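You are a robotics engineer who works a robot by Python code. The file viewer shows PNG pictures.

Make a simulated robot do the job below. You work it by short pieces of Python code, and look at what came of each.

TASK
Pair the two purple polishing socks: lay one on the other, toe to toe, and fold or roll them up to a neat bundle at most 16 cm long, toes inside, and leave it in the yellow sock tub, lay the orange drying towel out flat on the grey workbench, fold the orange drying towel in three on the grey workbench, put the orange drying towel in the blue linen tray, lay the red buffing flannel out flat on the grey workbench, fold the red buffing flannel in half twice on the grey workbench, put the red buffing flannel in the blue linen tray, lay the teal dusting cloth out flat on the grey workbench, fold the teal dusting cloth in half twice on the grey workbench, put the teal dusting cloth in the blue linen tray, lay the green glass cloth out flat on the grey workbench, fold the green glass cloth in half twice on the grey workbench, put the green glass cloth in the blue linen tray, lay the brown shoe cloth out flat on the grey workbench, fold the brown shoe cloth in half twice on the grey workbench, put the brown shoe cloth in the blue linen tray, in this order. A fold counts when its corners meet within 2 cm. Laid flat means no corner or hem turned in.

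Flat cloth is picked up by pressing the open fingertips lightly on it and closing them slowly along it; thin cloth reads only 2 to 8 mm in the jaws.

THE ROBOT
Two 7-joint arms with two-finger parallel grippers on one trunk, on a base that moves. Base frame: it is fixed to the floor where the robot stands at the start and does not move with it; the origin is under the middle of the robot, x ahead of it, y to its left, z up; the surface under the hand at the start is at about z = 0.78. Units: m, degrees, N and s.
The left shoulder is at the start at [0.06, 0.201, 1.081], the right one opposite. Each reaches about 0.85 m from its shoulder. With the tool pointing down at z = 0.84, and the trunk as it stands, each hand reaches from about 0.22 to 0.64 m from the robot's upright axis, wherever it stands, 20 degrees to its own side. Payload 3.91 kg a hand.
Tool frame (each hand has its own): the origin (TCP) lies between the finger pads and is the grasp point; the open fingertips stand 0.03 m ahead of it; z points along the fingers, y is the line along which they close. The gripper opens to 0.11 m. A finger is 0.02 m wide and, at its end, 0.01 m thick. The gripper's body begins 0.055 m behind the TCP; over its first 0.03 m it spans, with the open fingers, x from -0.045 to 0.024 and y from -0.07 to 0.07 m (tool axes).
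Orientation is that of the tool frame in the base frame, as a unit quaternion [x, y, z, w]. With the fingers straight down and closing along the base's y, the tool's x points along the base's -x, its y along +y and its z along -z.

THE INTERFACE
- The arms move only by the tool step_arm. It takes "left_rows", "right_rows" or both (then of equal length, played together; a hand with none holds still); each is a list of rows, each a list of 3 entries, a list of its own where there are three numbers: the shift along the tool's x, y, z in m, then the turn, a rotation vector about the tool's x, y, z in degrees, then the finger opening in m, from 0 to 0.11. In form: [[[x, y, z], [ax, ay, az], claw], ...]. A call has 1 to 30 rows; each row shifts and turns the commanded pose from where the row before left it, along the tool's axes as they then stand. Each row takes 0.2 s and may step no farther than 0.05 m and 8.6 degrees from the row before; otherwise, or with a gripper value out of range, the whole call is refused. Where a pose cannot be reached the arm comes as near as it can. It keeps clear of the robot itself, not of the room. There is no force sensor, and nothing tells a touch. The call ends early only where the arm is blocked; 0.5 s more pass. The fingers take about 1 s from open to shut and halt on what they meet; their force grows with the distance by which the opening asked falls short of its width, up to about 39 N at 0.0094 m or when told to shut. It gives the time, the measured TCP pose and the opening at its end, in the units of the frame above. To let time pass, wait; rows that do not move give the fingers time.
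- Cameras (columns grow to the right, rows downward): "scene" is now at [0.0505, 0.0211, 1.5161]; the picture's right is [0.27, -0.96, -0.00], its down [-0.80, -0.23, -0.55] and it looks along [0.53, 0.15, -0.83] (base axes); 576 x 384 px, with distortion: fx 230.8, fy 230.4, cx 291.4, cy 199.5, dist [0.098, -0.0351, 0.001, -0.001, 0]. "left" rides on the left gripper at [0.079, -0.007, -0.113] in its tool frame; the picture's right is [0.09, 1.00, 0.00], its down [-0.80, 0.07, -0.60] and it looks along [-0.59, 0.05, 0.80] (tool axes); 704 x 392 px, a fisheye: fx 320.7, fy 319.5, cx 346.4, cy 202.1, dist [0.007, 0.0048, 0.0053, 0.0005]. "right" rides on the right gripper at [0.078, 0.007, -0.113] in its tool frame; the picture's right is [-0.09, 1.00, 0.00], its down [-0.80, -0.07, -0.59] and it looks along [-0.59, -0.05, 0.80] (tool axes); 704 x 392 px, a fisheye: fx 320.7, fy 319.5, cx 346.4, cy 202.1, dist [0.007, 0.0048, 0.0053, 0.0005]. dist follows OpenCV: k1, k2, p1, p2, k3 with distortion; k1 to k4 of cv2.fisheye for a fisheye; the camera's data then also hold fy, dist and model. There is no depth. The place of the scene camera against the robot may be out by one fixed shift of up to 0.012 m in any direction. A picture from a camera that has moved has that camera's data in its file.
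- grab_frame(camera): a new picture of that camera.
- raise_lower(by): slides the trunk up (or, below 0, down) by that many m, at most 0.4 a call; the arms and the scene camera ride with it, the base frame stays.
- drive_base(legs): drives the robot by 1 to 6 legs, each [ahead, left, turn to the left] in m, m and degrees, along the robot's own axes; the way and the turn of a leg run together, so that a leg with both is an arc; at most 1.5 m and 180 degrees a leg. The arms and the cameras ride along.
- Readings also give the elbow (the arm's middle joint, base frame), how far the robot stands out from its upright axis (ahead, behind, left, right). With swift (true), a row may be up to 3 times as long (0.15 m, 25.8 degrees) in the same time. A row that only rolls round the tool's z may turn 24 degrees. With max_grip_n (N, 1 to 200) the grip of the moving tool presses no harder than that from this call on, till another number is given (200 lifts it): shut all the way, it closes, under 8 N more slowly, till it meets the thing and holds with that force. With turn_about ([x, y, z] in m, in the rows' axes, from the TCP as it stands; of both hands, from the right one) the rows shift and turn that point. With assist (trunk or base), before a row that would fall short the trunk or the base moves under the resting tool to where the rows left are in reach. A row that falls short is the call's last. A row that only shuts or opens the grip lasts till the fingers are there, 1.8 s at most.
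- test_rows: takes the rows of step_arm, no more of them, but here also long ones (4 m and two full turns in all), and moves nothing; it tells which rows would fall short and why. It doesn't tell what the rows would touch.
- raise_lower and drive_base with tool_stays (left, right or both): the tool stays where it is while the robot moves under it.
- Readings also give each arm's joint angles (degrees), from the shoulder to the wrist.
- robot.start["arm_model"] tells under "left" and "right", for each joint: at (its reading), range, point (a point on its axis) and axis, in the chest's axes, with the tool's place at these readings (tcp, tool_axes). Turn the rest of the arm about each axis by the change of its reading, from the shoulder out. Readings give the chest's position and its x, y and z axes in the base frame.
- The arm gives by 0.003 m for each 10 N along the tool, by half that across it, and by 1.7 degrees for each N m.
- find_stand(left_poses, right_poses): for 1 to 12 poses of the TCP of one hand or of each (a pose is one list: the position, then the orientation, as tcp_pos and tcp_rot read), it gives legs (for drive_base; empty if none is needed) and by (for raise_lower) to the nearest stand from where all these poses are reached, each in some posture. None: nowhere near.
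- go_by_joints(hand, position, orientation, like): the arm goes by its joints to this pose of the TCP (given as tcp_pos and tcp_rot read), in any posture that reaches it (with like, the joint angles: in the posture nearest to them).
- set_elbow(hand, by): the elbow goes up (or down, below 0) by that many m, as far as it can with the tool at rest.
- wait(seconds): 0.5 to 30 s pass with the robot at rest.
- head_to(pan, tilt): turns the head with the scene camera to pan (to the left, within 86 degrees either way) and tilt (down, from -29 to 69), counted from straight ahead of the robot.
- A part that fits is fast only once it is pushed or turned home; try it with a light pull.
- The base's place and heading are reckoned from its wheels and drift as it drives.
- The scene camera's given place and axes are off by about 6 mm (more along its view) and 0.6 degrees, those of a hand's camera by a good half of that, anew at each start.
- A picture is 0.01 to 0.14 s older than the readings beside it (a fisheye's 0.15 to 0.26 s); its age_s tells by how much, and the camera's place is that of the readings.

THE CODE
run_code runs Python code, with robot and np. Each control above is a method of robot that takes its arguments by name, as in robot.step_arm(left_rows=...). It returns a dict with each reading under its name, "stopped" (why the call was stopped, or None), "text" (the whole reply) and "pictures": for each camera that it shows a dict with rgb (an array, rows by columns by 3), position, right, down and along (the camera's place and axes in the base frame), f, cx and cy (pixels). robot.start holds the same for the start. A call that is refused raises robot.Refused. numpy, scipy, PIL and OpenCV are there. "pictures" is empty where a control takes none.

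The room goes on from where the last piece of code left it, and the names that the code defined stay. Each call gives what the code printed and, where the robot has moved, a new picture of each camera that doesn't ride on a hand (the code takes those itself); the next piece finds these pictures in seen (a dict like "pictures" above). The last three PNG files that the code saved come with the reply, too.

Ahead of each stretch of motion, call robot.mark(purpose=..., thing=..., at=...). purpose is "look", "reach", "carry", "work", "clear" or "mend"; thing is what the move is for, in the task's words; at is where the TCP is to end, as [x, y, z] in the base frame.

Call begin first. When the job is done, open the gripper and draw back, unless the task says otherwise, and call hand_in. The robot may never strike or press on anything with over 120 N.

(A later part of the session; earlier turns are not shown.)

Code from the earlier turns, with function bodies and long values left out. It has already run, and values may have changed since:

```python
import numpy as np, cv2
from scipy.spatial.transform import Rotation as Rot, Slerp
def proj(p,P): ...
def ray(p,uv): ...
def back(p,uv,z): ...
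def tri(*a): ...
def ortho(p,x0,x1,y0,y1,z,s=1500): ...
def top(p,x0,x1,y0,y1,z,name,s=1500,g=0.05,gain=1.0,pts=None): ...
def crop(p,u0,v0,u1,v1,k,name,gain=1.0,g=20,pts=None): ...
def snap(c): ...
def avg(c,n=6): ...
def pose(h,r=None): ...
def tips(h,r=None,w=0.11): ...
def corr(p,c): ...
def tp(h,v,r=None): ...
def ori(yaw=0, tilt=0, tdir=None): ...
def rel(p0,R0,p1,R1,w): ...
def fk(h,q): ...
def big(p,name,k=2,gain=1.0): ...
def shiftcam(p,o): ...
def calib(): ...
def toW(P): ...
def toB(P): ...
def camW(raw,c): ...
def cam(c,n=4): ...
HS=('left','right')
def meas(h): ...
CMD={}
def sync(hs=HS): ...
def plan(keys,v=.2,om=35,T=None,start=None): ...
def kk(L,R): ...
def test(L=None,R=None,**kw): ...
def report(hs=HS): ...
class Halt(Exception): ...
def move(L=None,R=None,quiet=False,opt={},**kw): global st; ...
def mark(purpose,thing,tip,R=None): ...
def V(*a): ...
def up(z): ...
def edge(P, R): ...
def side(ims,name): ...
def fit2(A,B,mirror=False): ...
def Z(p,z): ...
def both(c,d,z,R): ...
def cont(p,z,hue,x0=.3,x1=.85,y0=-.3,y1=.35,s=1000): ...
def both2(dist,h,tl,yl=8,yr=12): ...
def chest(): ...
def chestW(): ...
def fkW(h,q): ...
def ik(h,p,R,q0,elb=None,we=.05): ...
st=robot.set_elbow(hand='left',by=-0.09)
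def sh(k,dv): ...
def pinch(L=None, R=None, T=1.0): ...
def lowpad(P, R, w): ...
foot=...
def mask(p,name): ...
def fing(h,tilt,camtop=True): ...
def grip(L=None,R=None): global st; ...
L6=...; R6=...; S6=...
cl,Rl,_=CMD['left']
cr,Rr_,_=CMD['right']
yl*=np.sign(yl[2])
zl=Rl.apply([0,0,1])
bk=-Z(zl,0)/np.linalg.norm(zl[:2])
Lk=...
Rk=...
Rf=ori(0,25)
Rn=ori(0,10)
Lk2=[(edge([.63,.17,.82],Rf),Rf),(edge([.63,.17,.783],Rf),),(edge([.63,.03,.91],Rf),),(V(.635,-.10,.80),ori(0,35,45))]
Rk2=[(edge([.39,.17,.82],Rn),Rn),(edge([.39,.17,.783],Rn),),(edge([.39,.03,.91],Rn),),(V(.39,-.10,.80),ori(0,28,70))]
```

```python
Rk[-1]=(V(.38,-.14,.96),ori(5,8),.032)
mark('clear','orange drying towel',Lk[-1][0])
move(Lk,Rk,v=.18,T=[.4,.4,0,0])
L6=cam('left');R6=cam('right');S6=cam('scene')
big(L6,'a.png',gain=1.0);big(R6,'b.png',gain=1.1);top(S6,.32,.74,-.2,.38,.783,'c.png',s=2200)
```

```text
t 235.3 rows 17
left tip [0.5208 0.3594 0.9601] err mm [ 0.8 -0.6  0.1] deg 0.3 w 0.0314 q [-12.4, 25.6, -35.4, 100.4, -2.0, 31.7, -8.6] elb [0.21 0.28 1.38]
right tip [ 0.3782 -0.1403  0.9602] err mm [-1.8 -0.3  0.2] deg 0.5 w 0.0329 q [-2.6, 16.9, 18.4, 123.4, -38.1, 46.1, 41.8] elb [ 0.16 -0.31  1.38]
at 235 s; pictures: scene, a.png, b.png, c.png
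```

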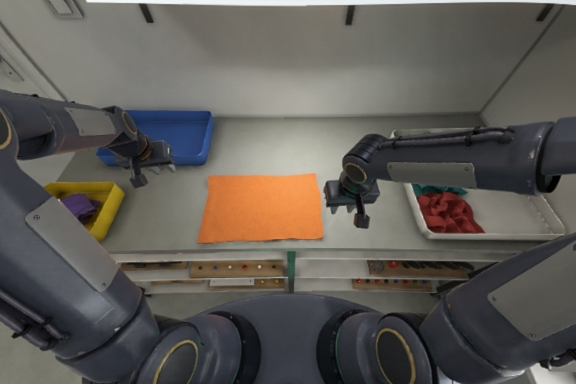

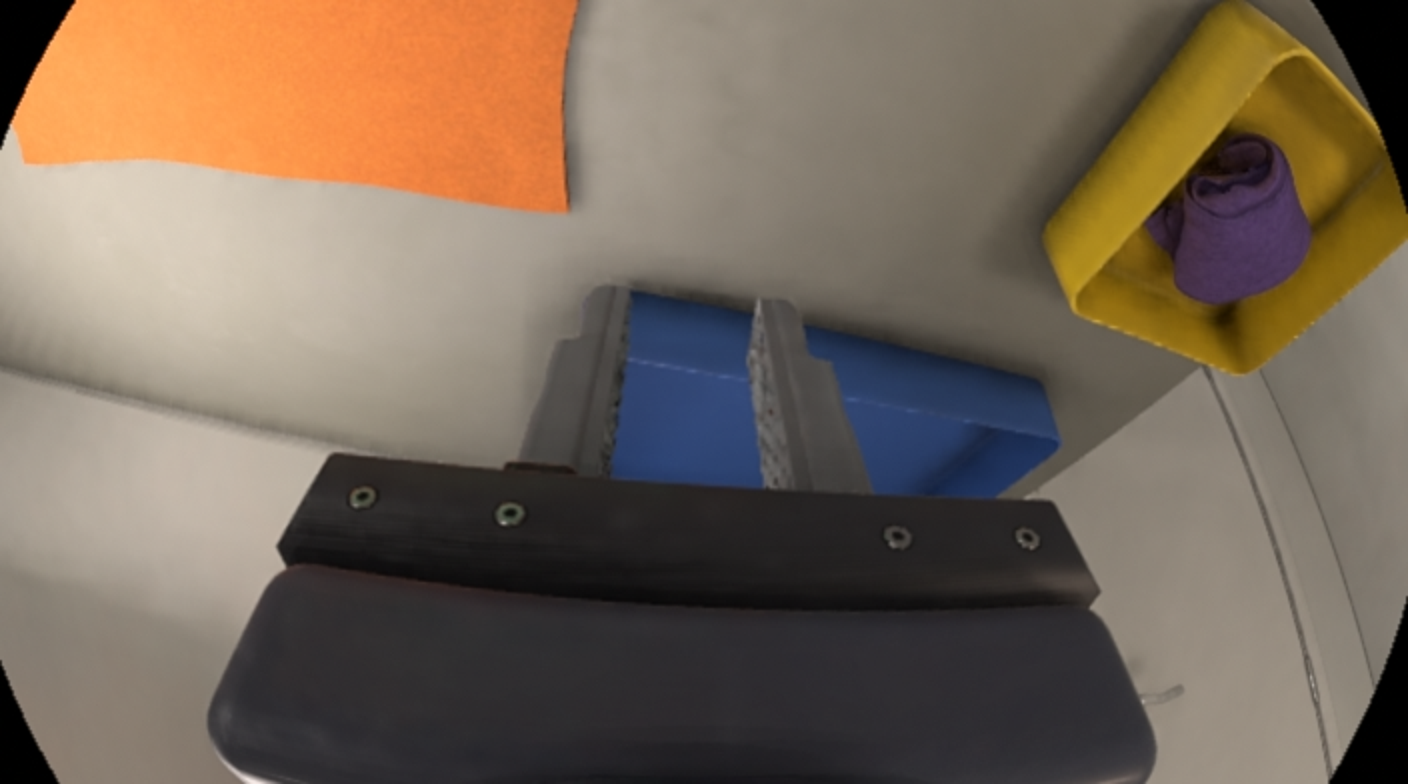

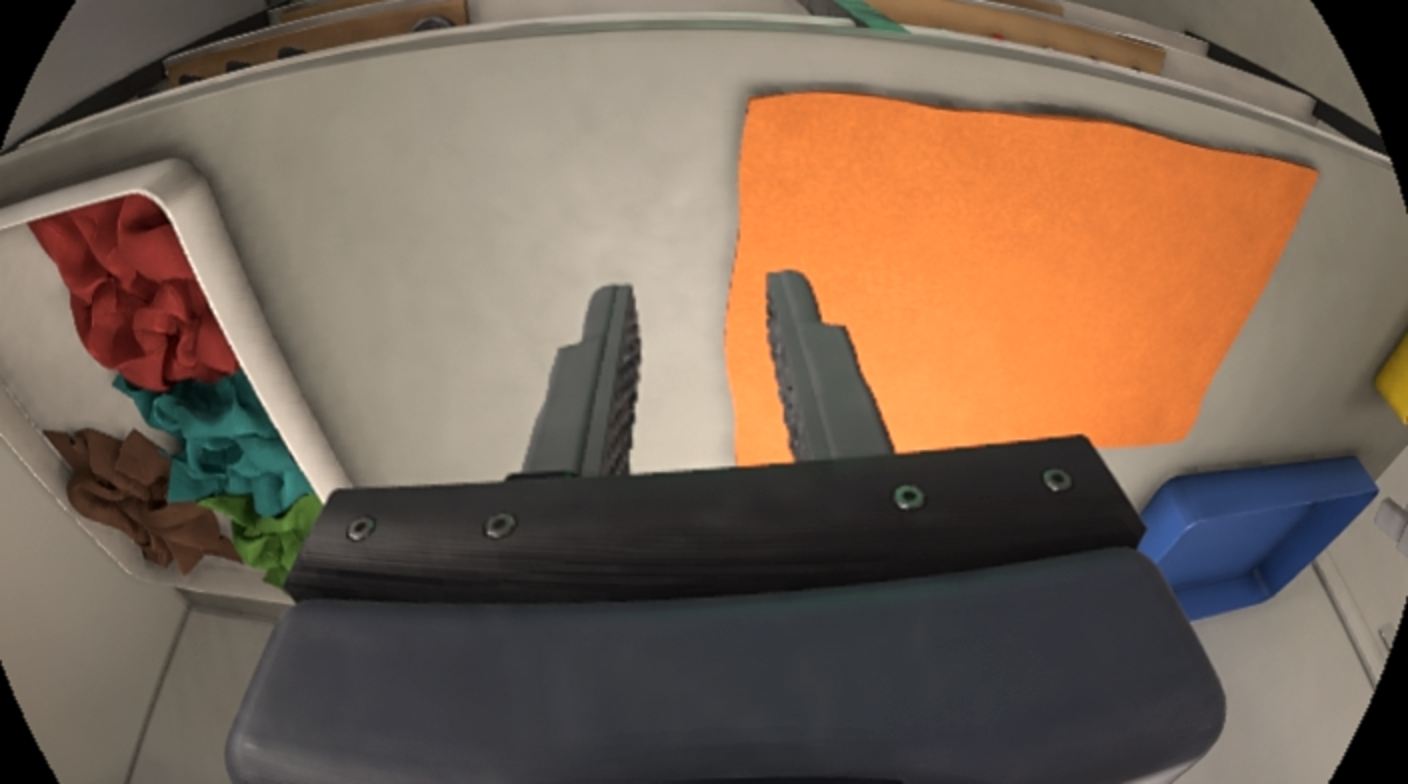

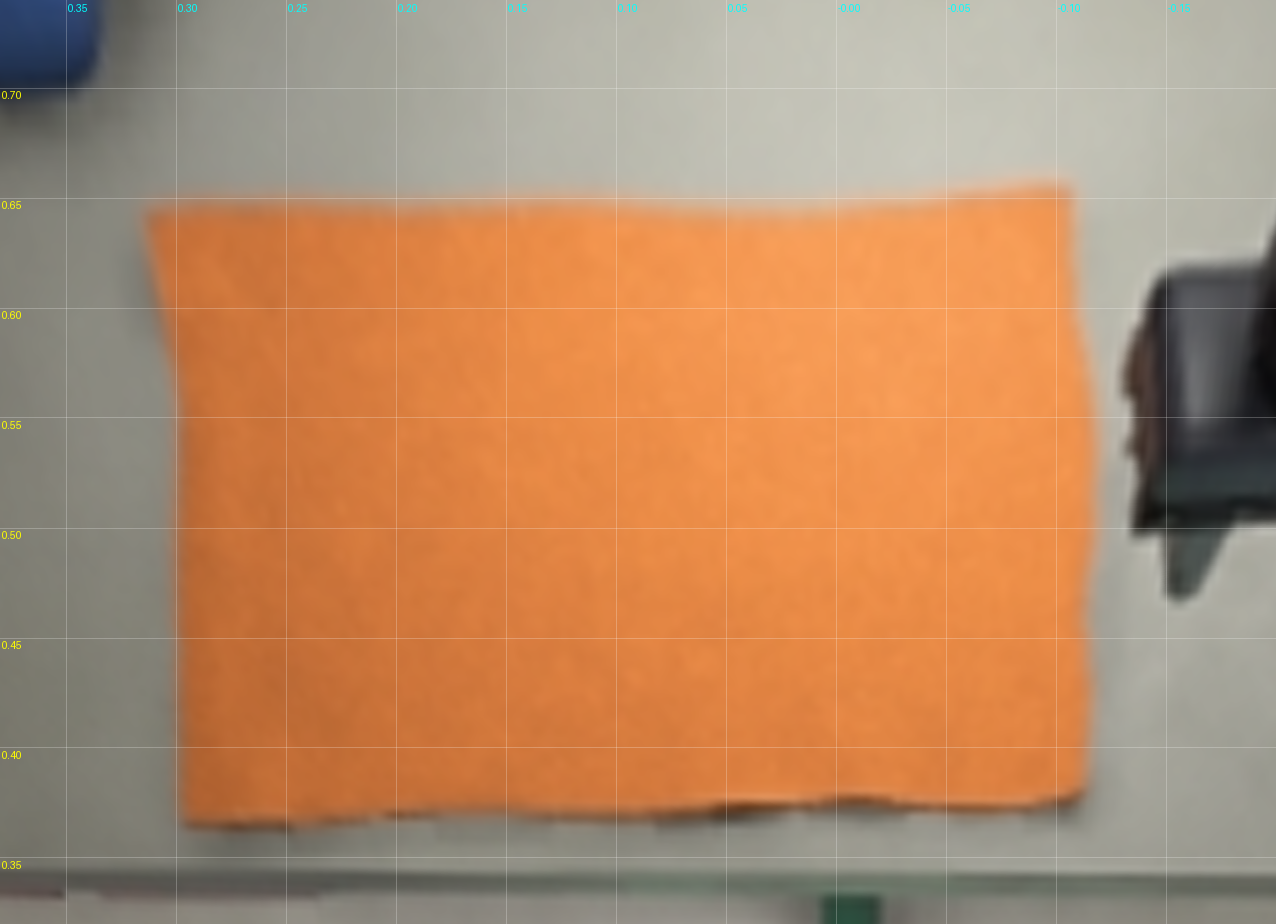

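```python
print(back(L6,[(284.5,106),(12,81.5)],.785),back(R6,[(374.5,50),(658.5,86),(593,219)],.785),sep='\n')
Rf=ori(1,25);Rn=ori(1,10)
gf=edge([.622,.174,.7815],Rf);gn=edge([.377,.161,.7815],Rn)
Lk=[(gf+V(-.01,0,.035),Rf,.038)];Rk=[(V(.385,.06,.88),Rn),(gn+up(.035),Rn,.038)]
Lk=[(V(.59,.23,.88),Rf)]+Lk
if test(Lk+[(gf,)],Rk+[(gn,)]):
    mark('reach','orange drying towel',gf,Rf)
    move(Lk,Rk,v=.2)
    L7=cam('left');R7=cam('right')
    side([top(L7,.56,.72,.05,.35,.785,None,s=2800,g=.02,pts=foot(gf,Rf,.038)),top(R7,.33,.49,.03,.33,.785,None,s=2800,g=.02,pts=foot(gn,Rn,.038))],'a.png');big(L7,'b.png');big(R7,'c.png')
```

```text
[[ 0.6417  0.3157  0.785 ]
 [ 0.6535 -0.1096  0.785 ]]
[[ 0.3801 -0.1137  0.785 ]
 [ 0.3692  0.2889  0.785 ]
 [ 0.6395  0.3114  0.785 ]]
test 11 every row is in reach
t 238.2 rows 10
left tip [0.6223 0.1751 0.8208] err mm [1.2 1.  0. ] deg 0.4 w 0.0375 q [-19.7, 57.6, -27.5, 90.1, 4.4, 11.6, 1.2] elb [0.33 0.17 1.28]
right tip [0.3848 0.1618 0.8189] err mm [-2.1  0.6  0.6] deg 0.2 w 0.0375 q [-39.6, 67.7, 14.2, 90.4, -53.3, 44.6, 89.3] elb [ 0.31 -0.06  1.27]
at 238 s; pictures: scene, a.png, b.png, c.png
```

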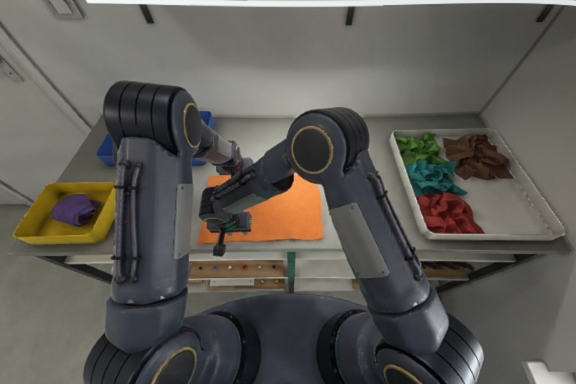

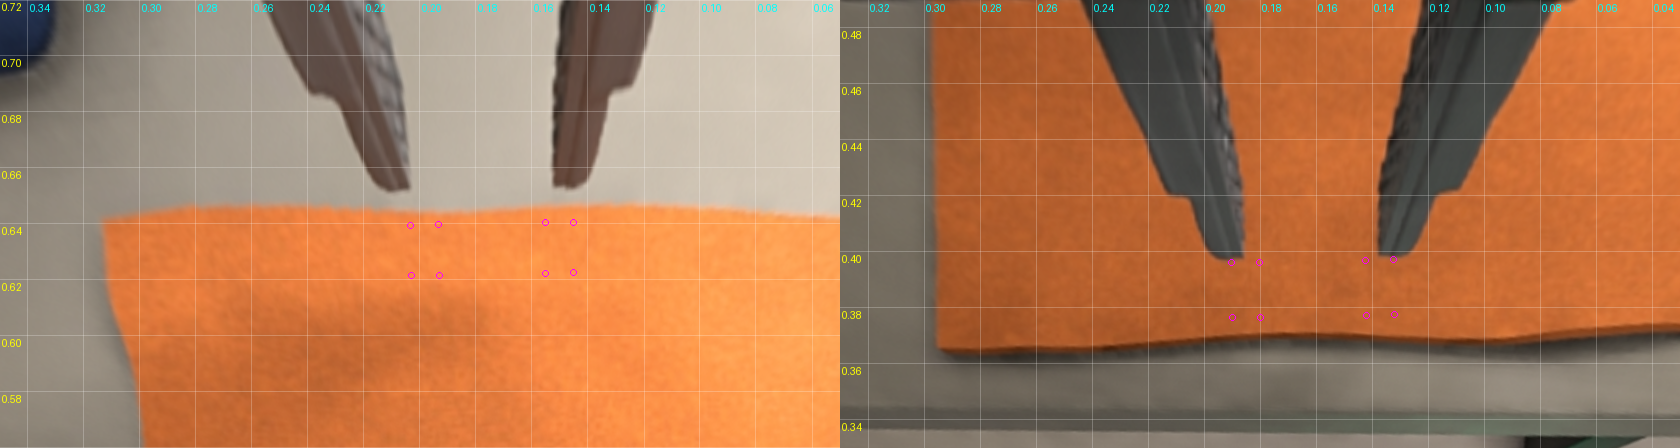

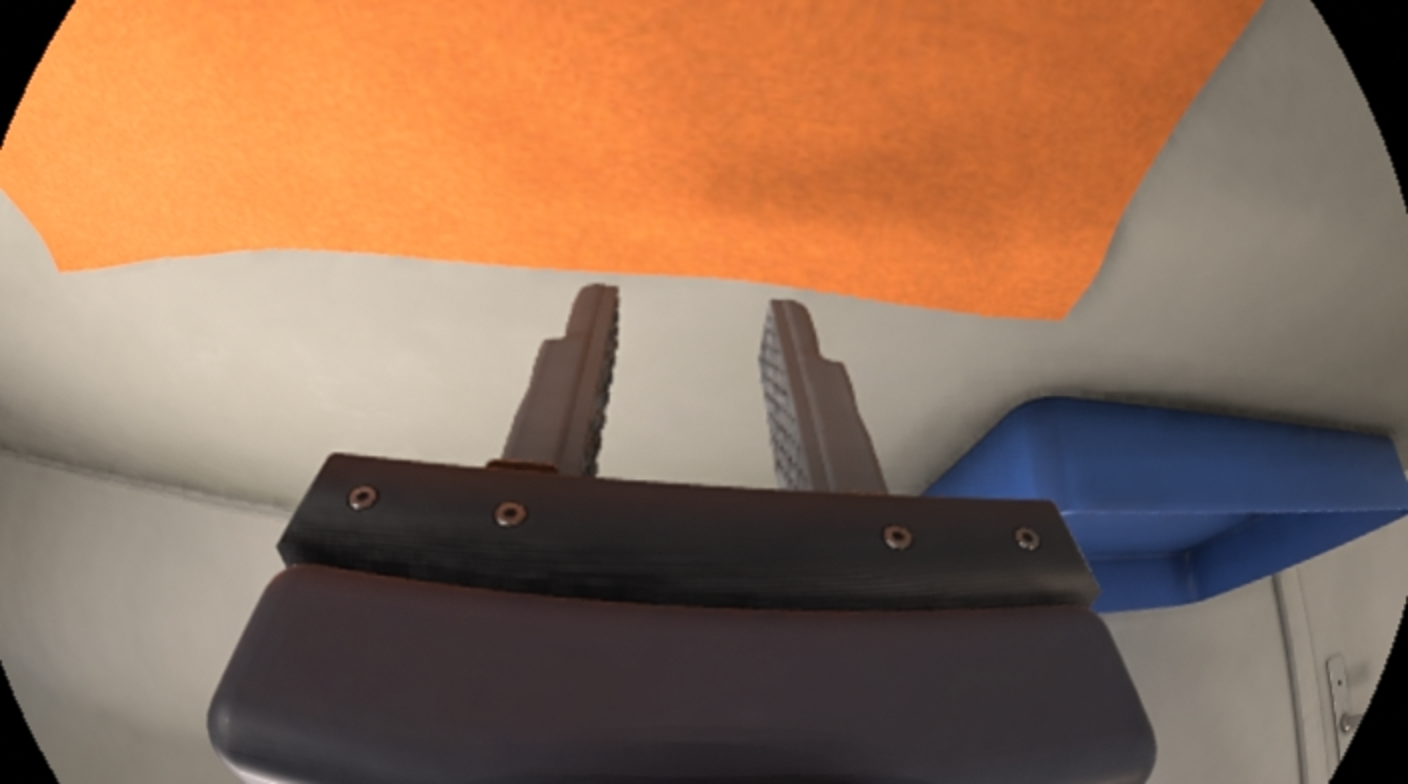

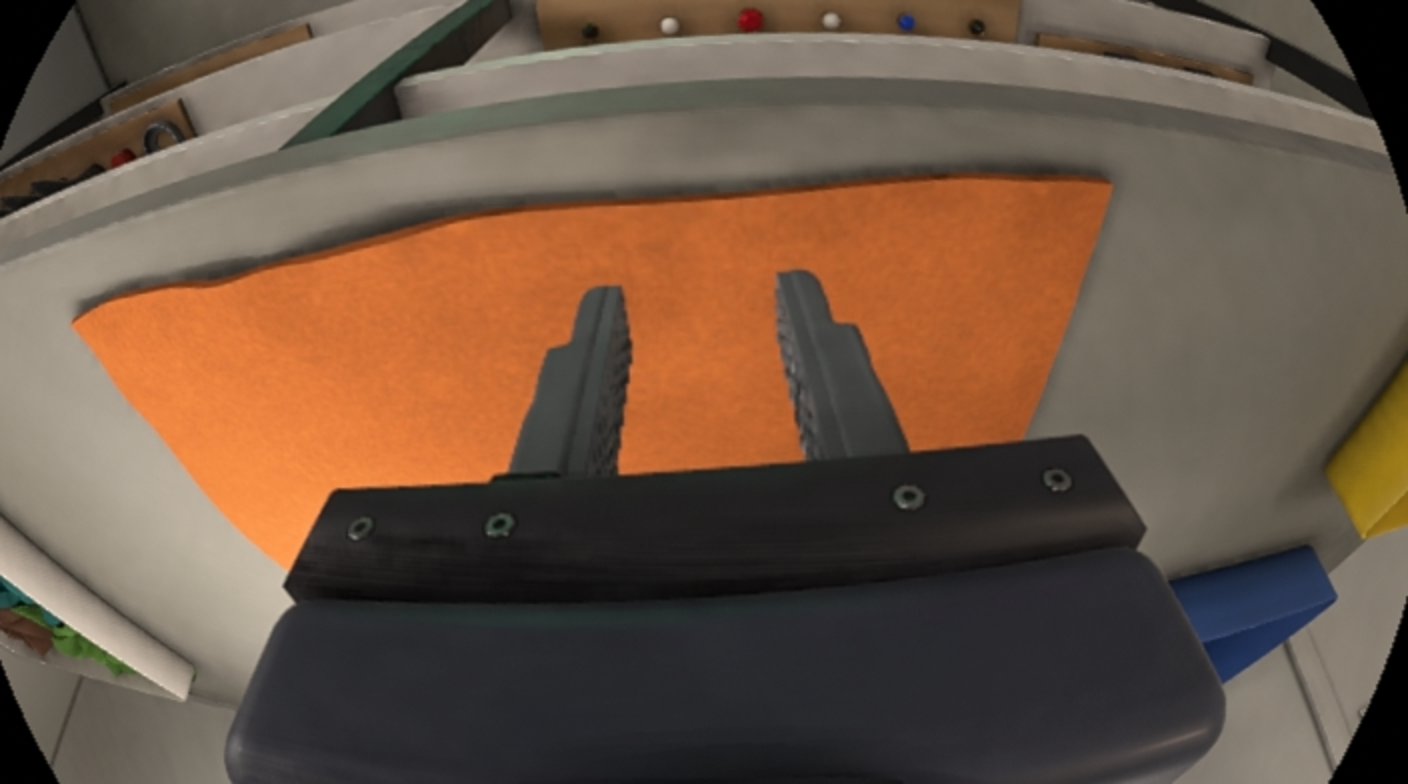

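```python
gf=edge([.622,.172,.7815],Rf);gn=edge([.378,.162,.7815],Rn)
move([(gf+up(.012),),(gf,)],[(gn+up(.012),),(gn,)],v=[.08,.03])
def shut(hs=HS,n=2):
    global st
    A={h+'_rows':[[[0,0,0],[0,0,0],float(CMD[h][2]*(1-(i+1)/n))] for i in range(n)] for h in hs}
    st=robot.step_arm(**A)
    for h in hs: CMD[h]=(CMD[h][0],CMD[h][1],0.0)
    print('t',st['time_s']); report(hs)
shut()
L7=cam('left');R7=cam('right');big(L7,'b.png');big(R7,'c.png')
```

```text
t 239.4 rows 5
left tip [0.6298 0.172  0.7872] err mm [-1.2 -0.1  1.4] deg 0.4 w 0.0375 q [-17.3, 62.7, -26.2, 86.7, 4.8, 9.4, 1.4] elb [0.35 0.17 1.26]
right tip [0.3871 0.1633 0.7838] err mm [-0.7  1.1  0.5] deg 0.2 w 0.0375 q [-40.1, 72.0, 11.7, 89.1, -55.1, 40.9, 90.9] elb [ 0.31 -0.04  1.25]
t 245.8
left tip [0.6318 0.1713 0.7882] err mm [ 0.7 -0.9  2.5] deg 0.5 w 0.0041 q [-17.1, 62.8, -25.9, 86.2, 4.8, 10.2, 1.3] elb [0.35 0.17 1.25]
right tip [0.3884 0.1635 0.7861] err mm [0.6 1.3 2.8] deg 0.2 w 0.0051 q [-40.1, 72.1, 11.7, 89.0, -55.0, 40.9, 90.8] elb [ 0.31 -0.04  1.25]
at 246 s; pictures: scene, b.png, c.png
```

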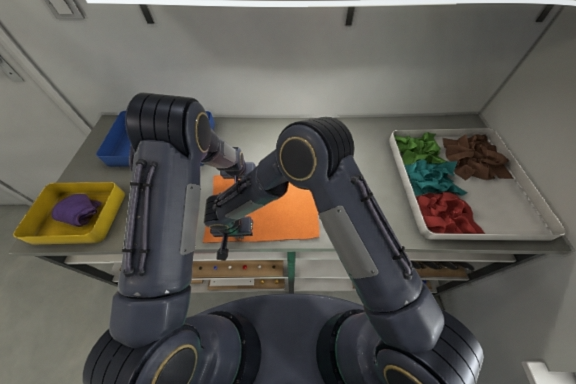

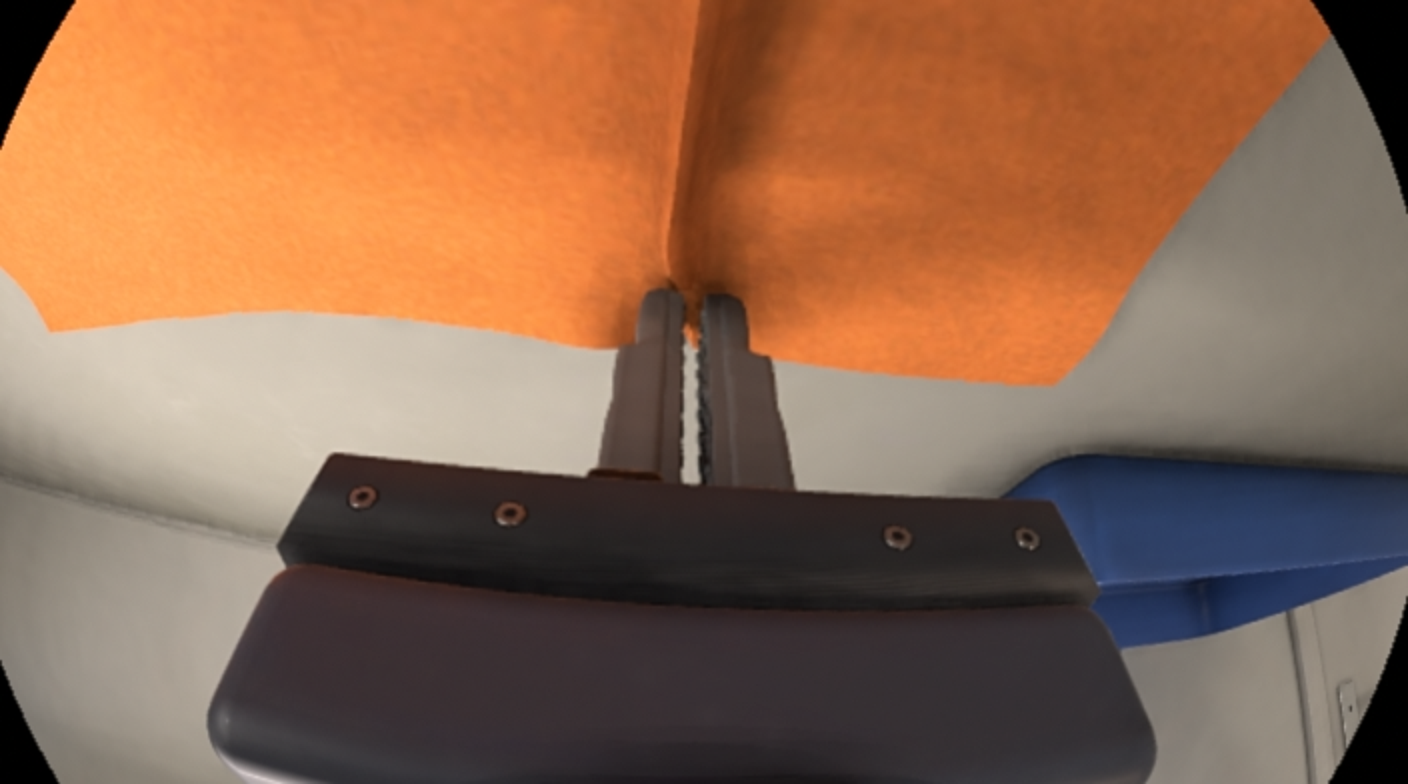

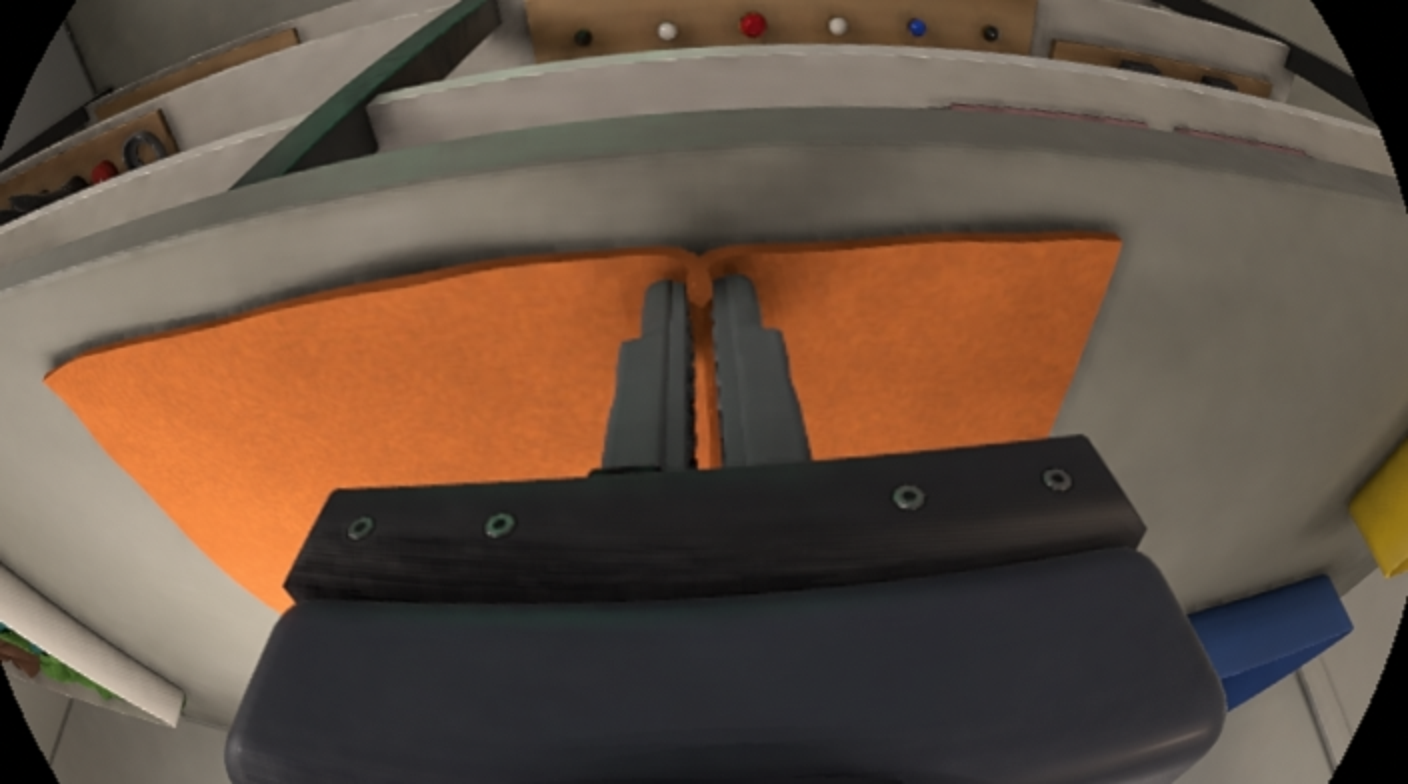

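```python
cF=back(L7,[(25,166),(528,192.5)],.785);cN=back(R7,[(22.5,189.5),(560.5,120)],.785);print(cF,cN)
gf=CMD['left'][0];gn=CMD['right'][0]
path=[(.10,.058,0),(.055,.10,0),(0,.113,4),(-.05,.088,12),(-.085,.05,22)]
def zk(u,h,side,g,tl,dx):
    R=Rot.from_euler('x',side,degrees=True)*ori(1,tl)
    f=(.122-u)/.24
    return (V(g[0]+.007*f+dx,g[1]-.122+u,g[2]+.002+h),R)
Lk=[zk(u,h,s,gf,25+(.122-u)*20,.001) for u,h,s in path];Rk=[zk(u,h,s,gn,10,-.001) for u,h,s in path]
print(Lk[-1][1].apply([0,0,1]))
if test(Lk+[zk(-.12,.02,35,gf,30,0)],Rk+[zk(-.12,.02,35,gn,10,0)]):
    mark('work','orange drying towel',Lk[-1][0],Lk[-1][1])
    move(Lk,Rk,v=.09)
    L7=cam('left');R7=cam('right');S7=cam('scene');big(L7,'b.png');big(R7,'c.png');top(S7,.32,.74,-.2,.38,.79,'a.png',s=2000)
```

```text
[[ 0.6656 -0.0997  0.785 ]
 [ 0.6448  0.2935  0.785 ]] [[ 0.3847 -0.1017  0.785 ]
 [ 0.3703  0.2784  0.785 ]]
[ 0.4869  0.3351 -0.8066]
test 11 every row is in reach
t 250.6 rows 18
left tip [ 0.6379 -0.034   0.8386] err mm [-0.2  0.8  0.8] deg 0.3 w 0.0025 q [-54.7, 87.7, -50.4, 62.2, 1.3, 40.7, 36.0] elb [ 0.26 -0.05  1.19]
right tip [ 0.3926 -0.0454  0.834 ] err mm [-0.3 -0.6 -1.3] deg 0.3 w 0.005 q [-5.6, 42.1, 6.2, 125.9, -65.2, 4.4, 73.7] elb [ 0.29 -0.27  1.32]
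at 251 s; pictures: scene, b.png, c.png, a.png
```

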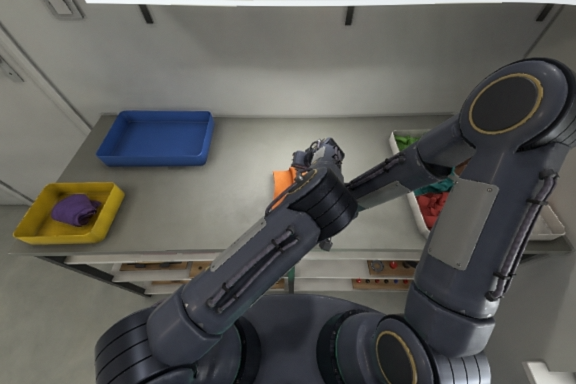

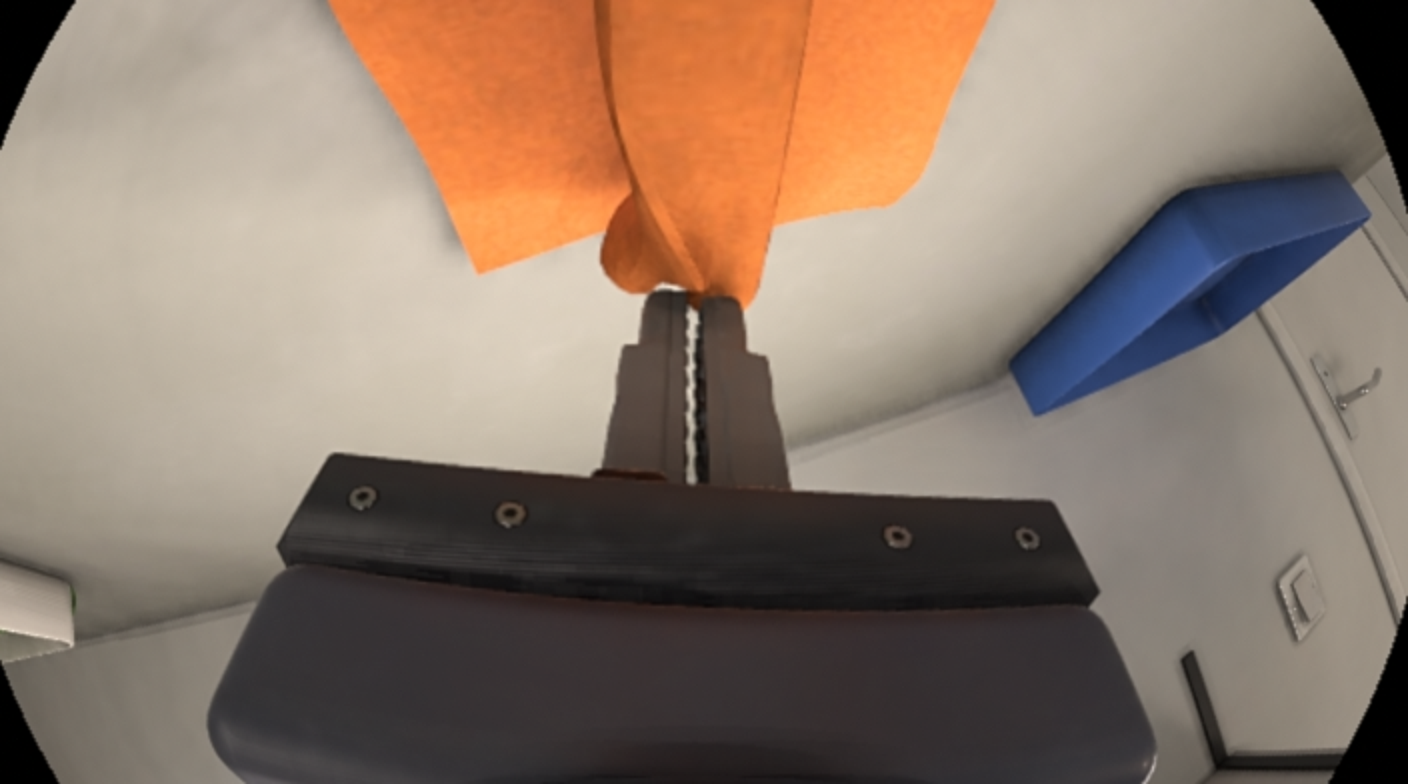

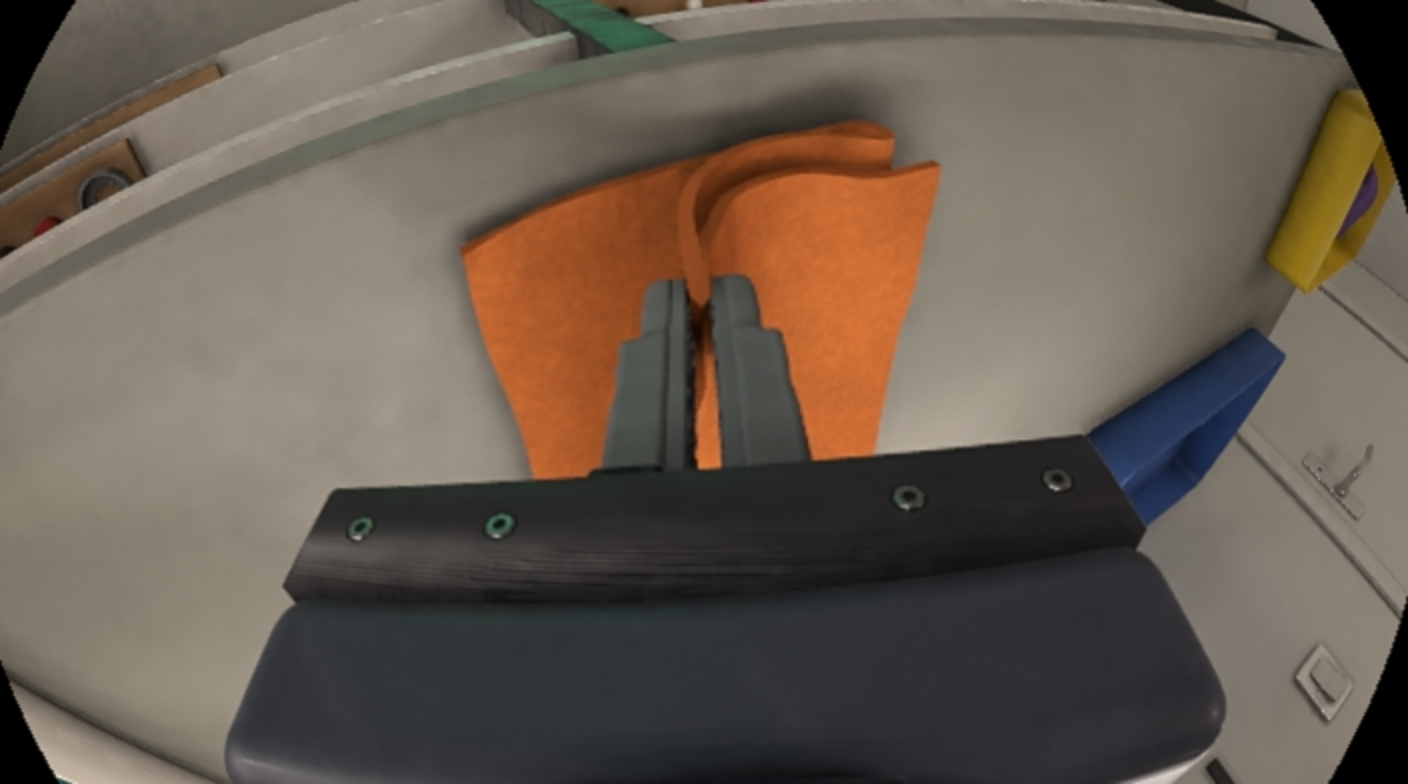

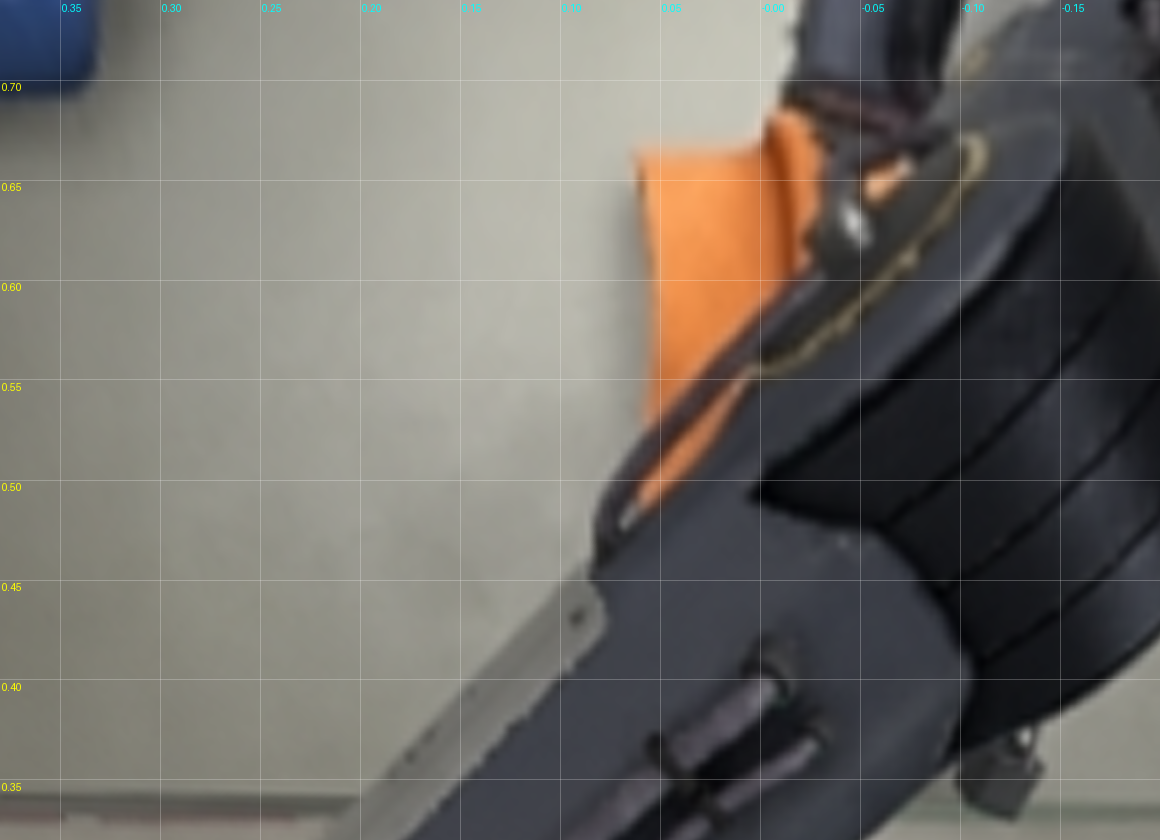

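```python
def sd(side,tl): return Rot.from_euler('x',side,degrees=True)*ori(1,tl)
Lk=[(V(.640,-.07,.818),sd(28,29)),(V(.642,-.091,.803),sd(33,29))]
Rk=[(V(.395,-.072,.815),sd(30,10)),(V(.396,-.090,.801),sd(38,10))]
if test(Lk,Rk):
    mark('work','orange drying towel',Lk[-1][0],Lk[-1][1])
    move(Lk,Rk,v=.06)
    L7=cam('left');R7=cam('right');S7=cam('scene');big(L7,'b.png');big(R7,'c.png');top(S7,.32,.74,-.2,.2,.795,'a.png',s=2000)
```

```text
test 4 every row is in reach
t 252.6 rows 7
left tip [ 0.6426 -0.091   0.804 ] err mm [ 0.6 -0.   1. ] deg 0.3 w 0.0025 q [-50.3, 103.4, -53.9, 32.6, -2.2, 63.4, 42.1] elb [ 0.28 -0.06  1.1 ]
right tip [ 0.3943 -0.0898  0.8009] err mm [-1.7  0.2 -0.1] deg 0.3 w 0.005 q [43.1, 55.6, 36.3, 123.9, -70.8, 9.6, 49.4] elb [ 0.26 -0.44  1.2 ]
at 253 s; pictures: scene, b.png, c.png, a.png
```

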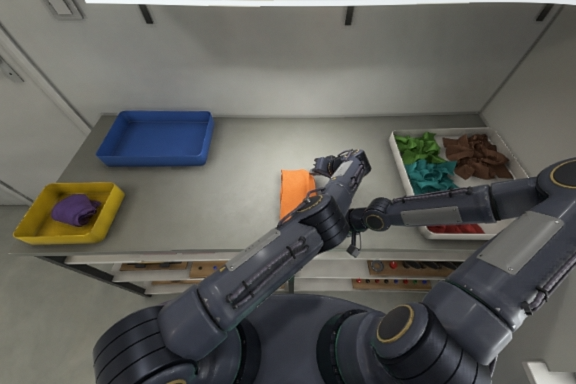

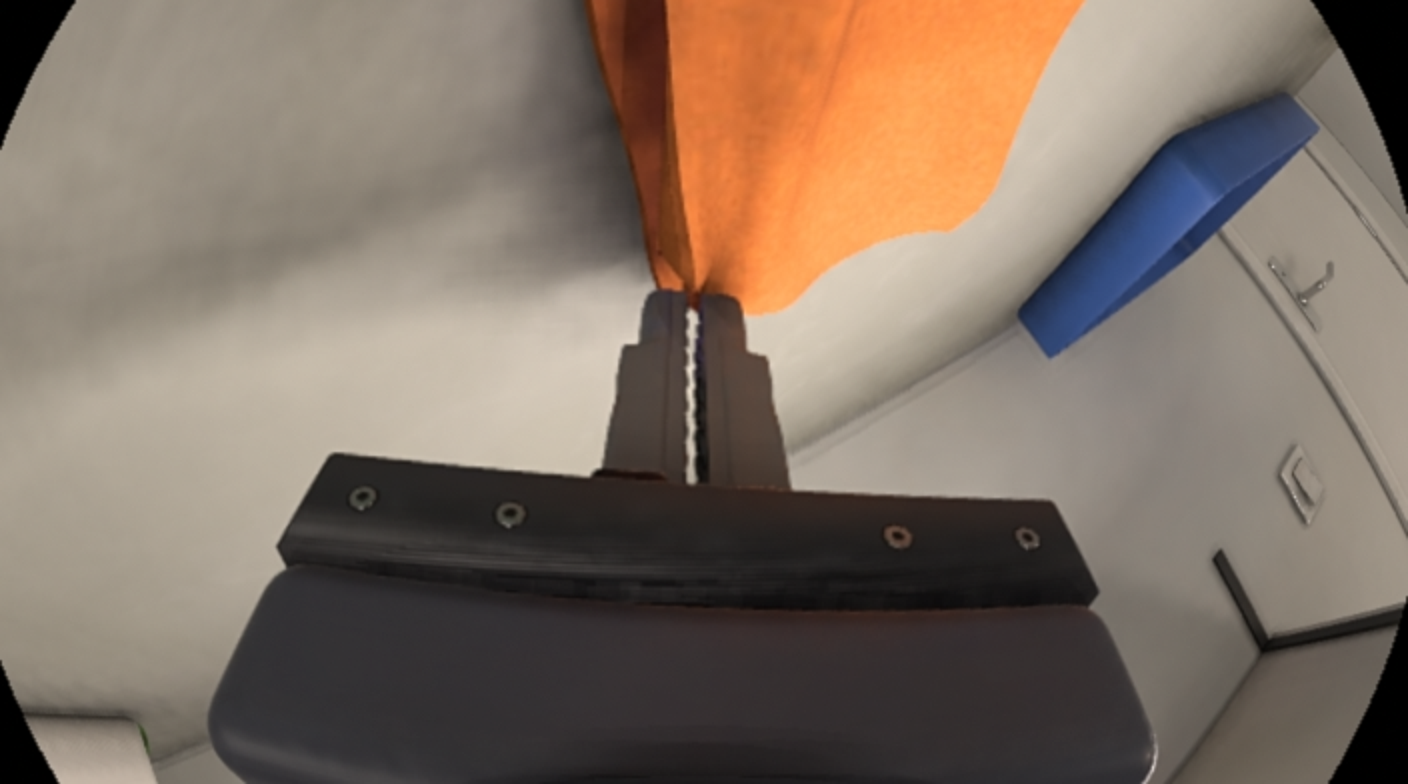

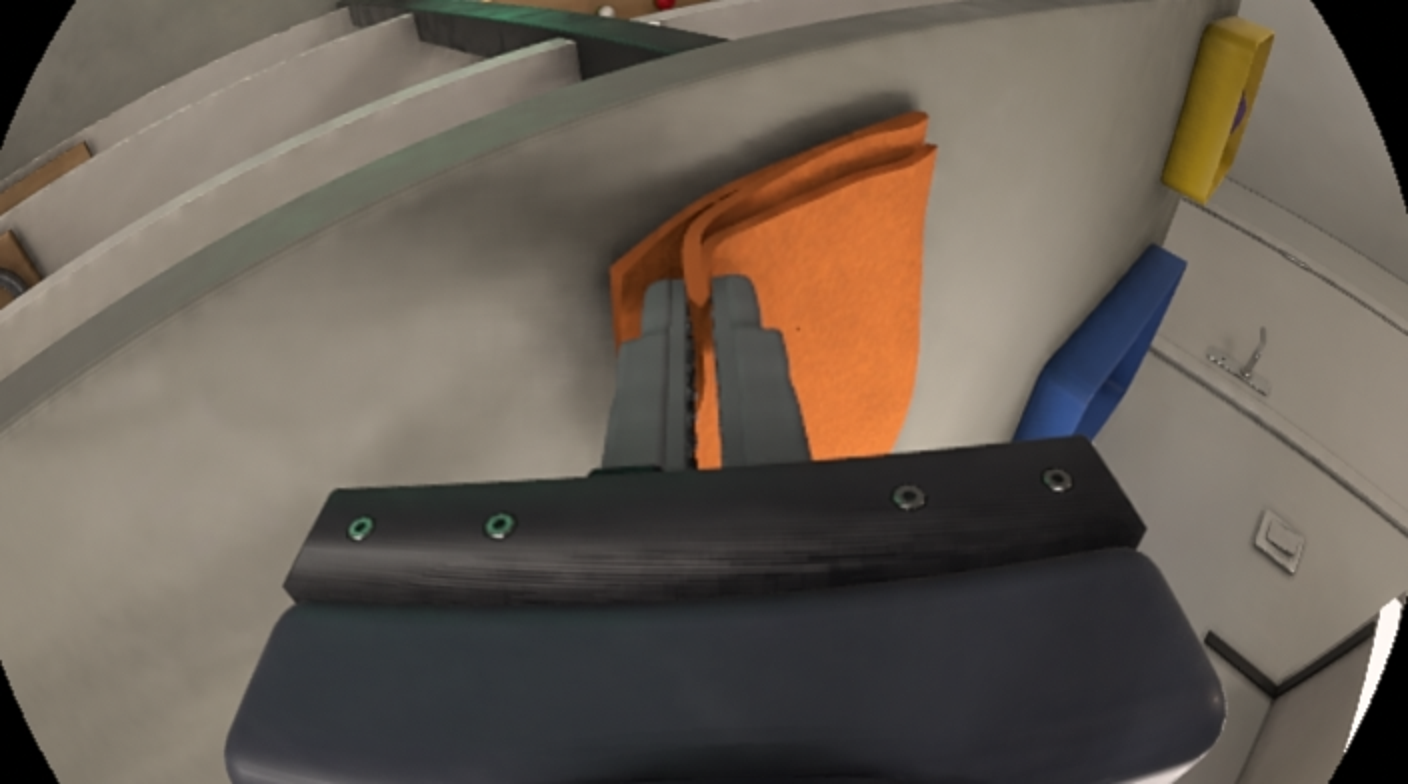

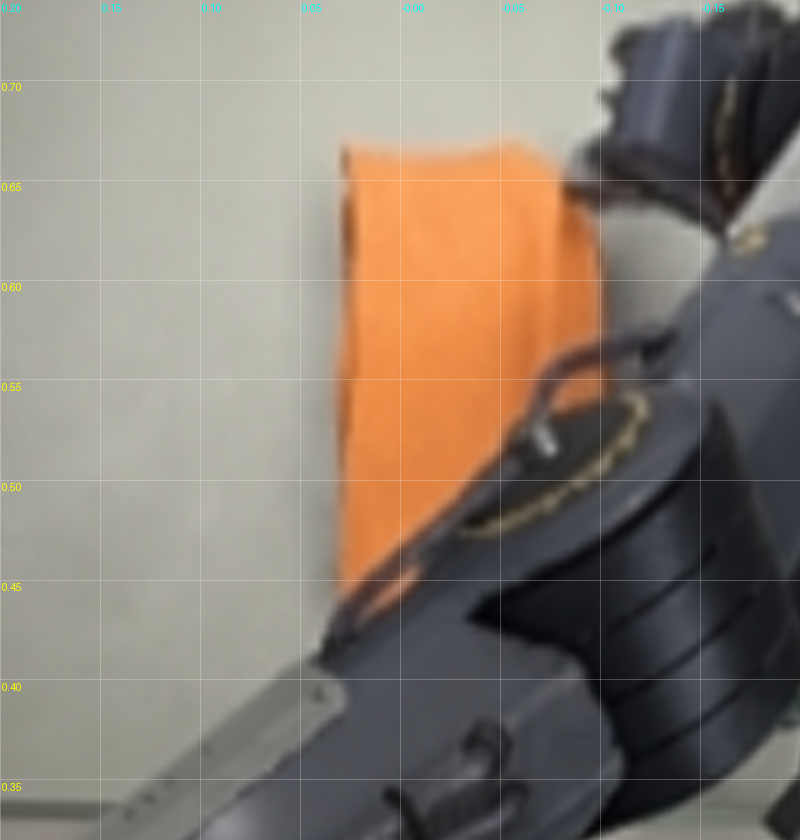

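```python
def letgo(h,back_=.03,w=.02):
    c,R,_=CMD[h]; y=R.apply([0,1,0]); y*=np.sign(y[2]); z=R.apply([0,0,1]); b=-Z(z,0)/np.linalg.norm(z[:2])
    return [(c+y*(w/2-.002)+b*.002,None,w),(c+y*(w/2-.002)+b*back_+up(.008),None,w+.002)]
cl=CMD['left'][0];cr=CMD['right'][0]
Lk=[(cl+V(0,0,.004),None,.02),(cl+V(.003,-.012,.025),None,.025),(V(.63,-.04,.89),sd(10,22),.04),(V(.62,.12,.93),sd(-12,15),.05)]
Rk=letgo('right')+[(V(.385,-.12,.88),sd(15,8),.04),(V(.38,-.06,.93),sd(-5,3),.05)]
if test(Lk,Rk):
    mark('clear','orange drying towel',Lk[-1][0])
    move(Lk,Rk,v=.18,T=[.3,.3,0,0])
    L7=cam('left');R7=cam('right');S7=cam('scene');big(L7,'b.png');big(R7,'c.png');side([top(p,.34,.70,-.16,.10,.795,None,s=2300,g=.02) for p in(S7,R7,L7)],'a.png')
```

```text
test 12 every row is in reach
t 257.1 rows 13
left tip [0.6195 0.1213 0.9315] err mm [-0.5  1.3  1.5] deg 0.3 w 0.0496 q [-23.3, 48.6, -27.5, 79.4, 16.0, 41.8, -4.0] elb [0.3  0.19 1.33]
right tip [ 0.3806 -0.0604  0.9315] err mm [ 0.6 -0.4  1.5] deg 0.4 w 0.0507 q [2.8, 40.9, 43.6, 114.2, -56.2, 65.2, 73.6] elb [ 0.28 -0.3   1.32]
at 257 s; pictures: scene, b.png, c.png, a.png
```

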